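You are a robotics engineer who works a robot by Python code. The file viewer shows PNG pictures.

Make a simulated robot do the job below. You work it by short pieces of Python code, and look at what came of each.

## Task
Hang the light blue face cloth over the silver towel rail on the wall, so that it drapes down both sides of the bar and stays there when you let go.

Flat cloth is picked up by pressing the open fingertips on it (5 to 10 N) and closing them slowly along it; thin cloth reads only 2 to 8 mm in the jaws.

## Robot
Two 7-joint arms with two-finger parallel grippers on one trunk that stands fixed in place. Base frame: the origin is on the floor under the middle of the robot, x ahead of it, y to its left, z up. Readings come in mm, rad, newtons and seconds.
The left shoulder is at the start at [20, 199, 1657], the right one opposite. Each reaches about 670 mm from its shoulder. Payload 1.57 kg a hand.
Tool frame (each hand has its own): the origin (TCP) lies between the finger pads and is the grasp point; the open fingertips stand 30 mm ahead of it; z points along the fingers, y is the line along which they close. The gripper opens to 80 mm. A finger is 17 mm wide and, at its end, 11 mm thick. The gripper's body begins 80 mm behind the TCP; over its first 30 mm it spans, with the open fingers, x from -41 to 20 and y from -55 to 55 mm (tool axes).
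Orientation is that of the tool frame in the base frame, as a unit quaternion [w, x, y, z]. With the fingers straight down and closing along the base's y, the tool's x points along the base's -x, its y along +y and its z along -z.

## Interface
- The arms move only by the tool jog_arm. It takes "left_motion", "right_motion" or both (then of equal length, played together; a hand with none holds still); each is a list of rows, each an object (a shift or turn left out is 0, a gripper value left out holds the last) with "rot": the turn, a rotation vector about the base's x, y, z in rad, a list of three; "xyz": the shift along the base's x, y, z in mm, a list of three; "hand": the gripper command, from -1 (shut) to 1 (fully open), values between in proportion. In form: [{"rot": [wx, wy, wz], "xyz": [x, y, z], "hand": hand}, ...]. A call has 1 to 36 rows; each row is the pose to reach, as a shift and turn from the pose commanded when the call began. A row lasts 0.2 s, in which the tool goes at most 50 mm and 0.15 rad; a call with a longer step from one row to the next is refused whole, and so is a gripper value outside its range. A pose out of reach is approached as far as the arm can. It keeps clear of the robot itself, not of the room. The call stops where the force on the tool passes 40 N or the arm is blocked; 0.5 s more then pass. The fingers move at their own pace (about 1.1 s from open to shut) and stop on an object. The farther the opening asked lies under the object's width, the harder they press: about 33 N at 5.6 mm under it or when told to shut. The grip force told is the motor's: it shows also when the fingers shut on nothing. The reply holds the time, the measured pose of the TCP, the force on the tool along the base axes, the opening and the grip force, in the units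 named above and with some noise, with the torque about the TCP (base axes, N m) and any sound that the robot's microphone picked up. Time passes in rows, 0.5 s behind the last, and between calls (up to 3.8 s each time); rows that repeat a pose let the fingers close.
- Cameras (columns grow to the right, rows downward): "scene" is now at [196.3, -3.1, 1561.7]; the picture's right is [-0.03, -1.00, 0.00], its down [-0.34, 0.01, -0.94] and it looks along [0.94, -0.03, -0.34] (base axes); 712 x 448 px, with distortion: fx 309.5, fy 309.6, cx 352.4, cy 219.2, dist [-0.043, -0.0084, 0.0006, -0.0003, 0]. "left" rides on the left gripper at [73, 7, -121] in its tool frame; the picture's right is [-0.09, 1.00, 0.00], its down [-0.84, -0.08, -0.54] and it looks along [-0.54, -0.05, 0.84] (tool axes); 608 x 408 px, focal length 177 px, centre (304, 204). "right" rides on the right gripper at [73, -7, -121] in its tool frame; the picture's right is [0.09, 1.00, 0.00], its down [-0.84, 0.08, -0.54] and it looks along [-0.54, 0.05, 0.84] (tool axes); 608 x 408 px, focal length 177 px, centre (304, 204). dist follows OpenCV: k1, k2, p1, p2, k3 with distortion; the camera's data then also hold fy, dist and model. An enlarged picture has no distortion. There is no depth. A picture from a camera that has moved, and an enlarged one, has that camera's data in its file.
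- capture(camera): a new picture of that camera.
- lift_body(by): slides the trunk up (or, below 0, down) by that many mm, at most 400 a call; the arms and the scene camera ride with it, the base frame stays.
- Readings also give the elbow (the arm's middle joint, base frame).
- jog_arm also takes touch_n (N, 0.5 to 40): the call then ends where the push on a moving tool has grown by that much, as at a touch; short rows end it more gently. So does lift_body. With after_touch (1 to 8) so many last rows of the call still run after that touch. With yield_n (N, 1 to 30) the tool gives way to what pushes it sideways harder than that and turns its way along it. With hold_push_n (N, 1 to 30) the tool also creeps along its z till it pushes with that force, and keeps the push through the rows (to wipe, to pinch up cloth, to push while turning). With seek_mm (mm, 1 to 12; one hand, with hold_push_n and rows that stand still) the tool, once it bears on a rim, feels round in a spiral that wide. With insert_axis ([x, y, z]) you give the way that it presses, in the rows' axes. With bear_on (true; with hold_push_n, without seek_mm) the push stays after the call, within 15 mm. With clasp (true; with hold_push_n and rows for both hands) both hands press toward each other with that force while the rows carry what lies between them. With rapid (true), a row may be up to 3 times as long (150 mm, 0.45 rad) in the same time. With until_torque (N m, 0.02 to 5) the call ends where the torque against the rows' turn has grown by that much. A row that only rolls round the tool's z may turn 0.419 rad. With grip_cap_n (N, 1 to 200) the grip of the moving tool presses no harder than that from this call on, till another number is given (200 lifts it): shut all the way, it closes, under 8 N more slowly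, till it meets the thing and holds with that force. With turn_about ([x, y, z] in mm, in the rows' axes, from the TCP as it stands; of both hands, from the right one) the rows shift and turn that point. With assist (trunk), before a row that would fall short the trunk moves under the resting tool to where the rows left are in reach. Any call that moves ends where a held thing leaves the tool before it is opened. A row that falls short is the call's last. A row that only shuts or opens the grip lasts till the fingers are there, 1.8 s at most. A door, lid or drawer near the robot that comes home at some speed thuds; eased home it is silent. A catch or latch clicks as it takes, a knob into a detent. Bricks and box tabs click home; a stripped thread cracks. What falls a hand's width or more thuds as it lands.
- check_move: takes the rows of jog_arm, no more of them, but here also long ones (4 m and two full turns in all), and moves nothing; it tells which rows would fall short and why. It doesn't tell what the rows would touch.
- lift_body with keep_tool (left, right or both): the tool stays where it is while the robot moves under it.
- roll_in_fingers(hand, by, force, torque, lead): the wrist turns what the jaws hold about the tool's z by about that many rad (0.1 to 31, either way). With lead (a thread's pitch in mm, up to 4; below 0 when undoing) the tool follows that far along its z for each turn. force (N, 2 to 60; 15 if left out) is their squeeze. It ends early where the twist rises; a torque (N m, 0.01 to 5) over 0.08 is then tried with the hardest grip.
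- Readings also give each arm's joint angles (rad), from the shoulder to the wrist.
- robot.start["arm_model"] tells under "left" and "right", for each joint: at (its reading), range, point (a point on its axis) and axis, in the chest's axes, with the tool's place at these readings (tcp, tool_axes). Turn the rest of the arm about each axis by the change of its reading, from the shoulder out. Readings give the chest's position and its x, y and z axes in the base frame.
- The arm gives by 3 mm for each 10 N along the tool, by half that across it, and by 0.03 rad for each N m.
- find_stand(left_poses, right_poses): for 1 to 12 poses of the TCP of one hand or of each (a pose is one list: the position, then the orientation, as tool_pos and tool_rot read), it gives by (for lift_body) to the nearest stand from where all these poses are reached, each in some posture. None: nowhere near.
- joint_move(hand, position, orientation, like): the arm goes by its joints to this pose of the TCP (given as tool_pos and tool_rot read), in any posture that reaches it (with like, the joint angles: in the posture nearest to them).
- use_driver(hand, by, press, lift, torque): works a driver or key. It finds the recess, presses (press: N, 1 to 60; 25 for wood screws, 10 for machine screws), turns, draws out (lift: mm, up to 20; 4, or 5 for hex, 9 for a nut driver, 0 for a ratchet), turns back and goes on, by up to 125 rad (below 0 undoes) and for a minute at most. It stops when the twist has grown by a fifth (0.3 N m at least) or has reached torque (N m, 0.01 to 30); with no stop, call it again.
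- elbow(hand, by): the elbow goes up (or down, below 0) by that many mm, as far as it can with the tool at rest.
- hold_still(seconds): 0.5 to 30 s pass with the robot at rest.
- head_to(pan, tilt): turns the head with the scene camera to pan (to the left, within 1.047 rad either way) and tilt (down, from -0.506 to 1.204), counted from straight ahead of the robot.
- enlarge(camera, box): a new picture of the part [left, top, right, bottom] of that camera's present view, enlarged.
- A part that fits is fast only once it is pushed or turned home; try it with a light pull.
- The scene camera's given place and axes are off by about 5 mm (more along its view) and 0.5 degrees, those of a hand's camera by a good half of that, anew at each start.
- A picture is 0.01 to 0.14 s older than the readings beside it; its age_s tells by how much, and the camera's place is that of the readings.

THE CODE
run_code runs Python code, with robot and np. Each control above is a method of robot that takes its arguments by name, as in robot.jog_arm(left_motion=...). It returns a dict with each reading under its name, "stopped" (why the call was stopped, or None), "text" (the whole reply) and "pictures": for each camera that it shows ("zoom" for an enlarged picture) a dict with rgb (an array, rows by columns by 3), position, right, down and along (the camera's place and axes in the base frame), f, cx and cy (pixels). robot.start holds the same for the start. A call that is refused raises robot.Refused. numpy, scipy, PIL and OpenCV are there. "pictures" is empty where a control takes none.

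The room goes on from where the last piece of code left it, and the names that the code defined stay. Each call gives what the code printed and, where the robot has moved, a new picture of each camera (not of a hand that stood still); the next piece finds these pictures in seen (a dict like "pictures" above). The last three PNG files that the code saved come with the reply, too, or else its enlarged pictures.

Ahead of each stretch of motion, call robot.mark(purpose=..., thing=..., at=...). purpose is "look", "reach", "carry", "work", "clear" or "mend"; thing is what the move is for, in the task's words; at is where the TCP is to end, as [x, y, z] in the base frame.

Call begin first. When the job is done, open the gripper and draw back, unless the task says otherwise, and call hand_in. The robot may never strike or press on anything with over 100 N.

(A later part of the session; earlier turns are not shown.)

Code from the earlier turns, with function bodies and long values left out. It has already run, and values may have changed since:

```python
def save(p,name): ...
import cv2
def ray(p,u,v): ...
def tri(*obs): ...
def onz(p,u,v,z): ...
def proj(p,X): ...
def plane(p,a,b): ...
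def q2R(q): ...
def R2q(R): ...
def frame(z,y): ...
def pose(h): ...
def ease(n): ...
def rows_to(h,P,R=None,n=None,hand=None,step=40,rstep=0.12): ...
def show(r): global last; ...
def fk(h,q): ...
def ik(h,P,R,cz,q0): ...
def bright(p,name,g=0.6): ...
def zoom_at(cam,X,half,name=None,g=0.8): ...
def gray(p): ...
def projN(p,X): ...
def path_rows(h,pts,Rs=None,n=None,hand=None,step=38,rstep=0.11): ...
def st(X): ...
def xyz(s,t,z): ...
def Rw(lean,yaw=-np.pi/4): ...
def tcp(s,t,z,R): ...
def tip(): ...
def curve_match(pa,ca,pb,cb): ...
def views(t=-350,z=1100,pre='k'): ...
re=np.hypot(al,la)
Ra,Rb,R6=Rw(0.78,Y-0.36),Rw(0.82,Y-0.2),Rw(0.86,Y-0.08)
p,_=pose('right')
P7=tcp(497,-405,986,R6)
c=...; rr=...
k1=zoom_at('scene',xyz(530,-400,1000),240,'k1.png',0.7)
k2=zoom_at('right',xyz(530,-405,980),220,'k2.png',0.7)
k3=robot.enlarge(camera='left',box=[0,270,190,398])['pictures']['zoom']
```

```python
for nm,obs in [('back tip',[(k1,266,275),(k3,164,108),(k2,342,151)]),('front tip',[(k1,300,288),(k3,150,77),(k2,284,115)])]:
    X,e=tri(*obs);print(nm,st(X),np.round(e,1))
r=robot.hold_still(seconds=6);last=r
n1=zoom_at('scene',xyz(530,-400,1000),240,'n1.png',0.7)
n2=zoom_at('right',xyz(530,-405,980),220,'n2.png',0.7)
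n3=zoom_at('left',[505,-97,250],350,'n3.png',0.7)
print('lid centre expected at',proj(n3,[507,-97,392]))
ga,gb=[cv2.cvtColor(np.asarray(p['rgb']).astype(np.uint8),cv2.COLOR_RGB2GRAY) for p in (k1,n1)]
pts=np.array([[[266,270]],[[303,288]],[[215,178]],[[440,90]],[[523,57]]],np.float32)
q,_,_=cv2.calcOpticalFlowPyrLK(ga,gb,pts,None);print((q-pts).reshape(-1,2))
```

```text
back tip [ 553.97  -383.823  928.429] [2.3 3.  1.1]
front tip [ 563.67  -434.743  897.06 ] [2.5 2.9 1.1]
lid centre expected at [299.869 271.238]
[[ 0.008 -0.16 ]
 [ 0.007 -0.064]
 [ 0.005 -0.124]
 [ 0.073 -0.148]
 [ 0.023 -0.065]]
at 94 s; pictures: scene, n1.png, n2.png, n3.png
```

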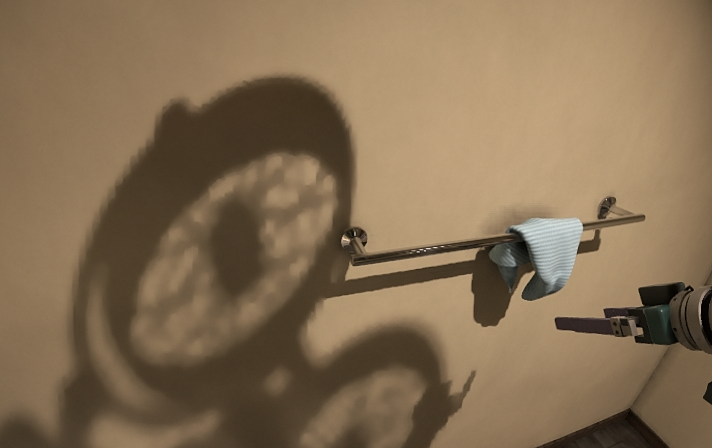

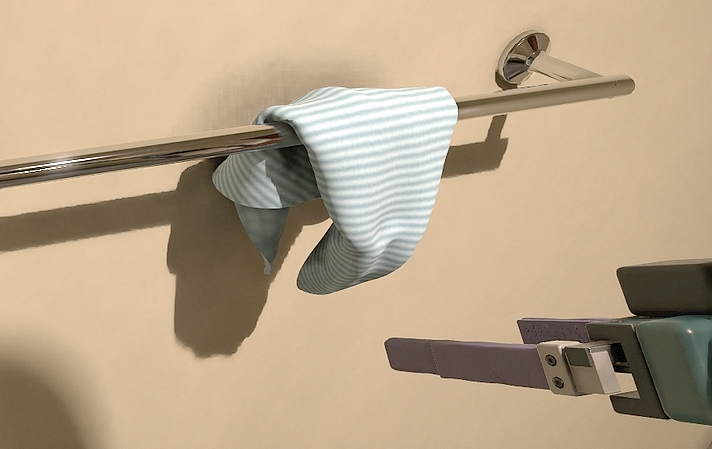

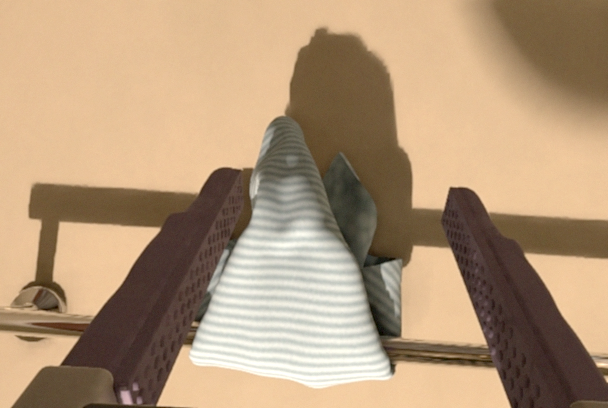

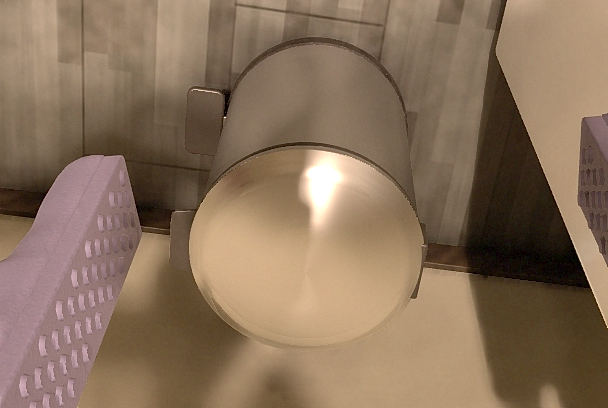

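Request:
hand_in()

```text
Handed in.
```

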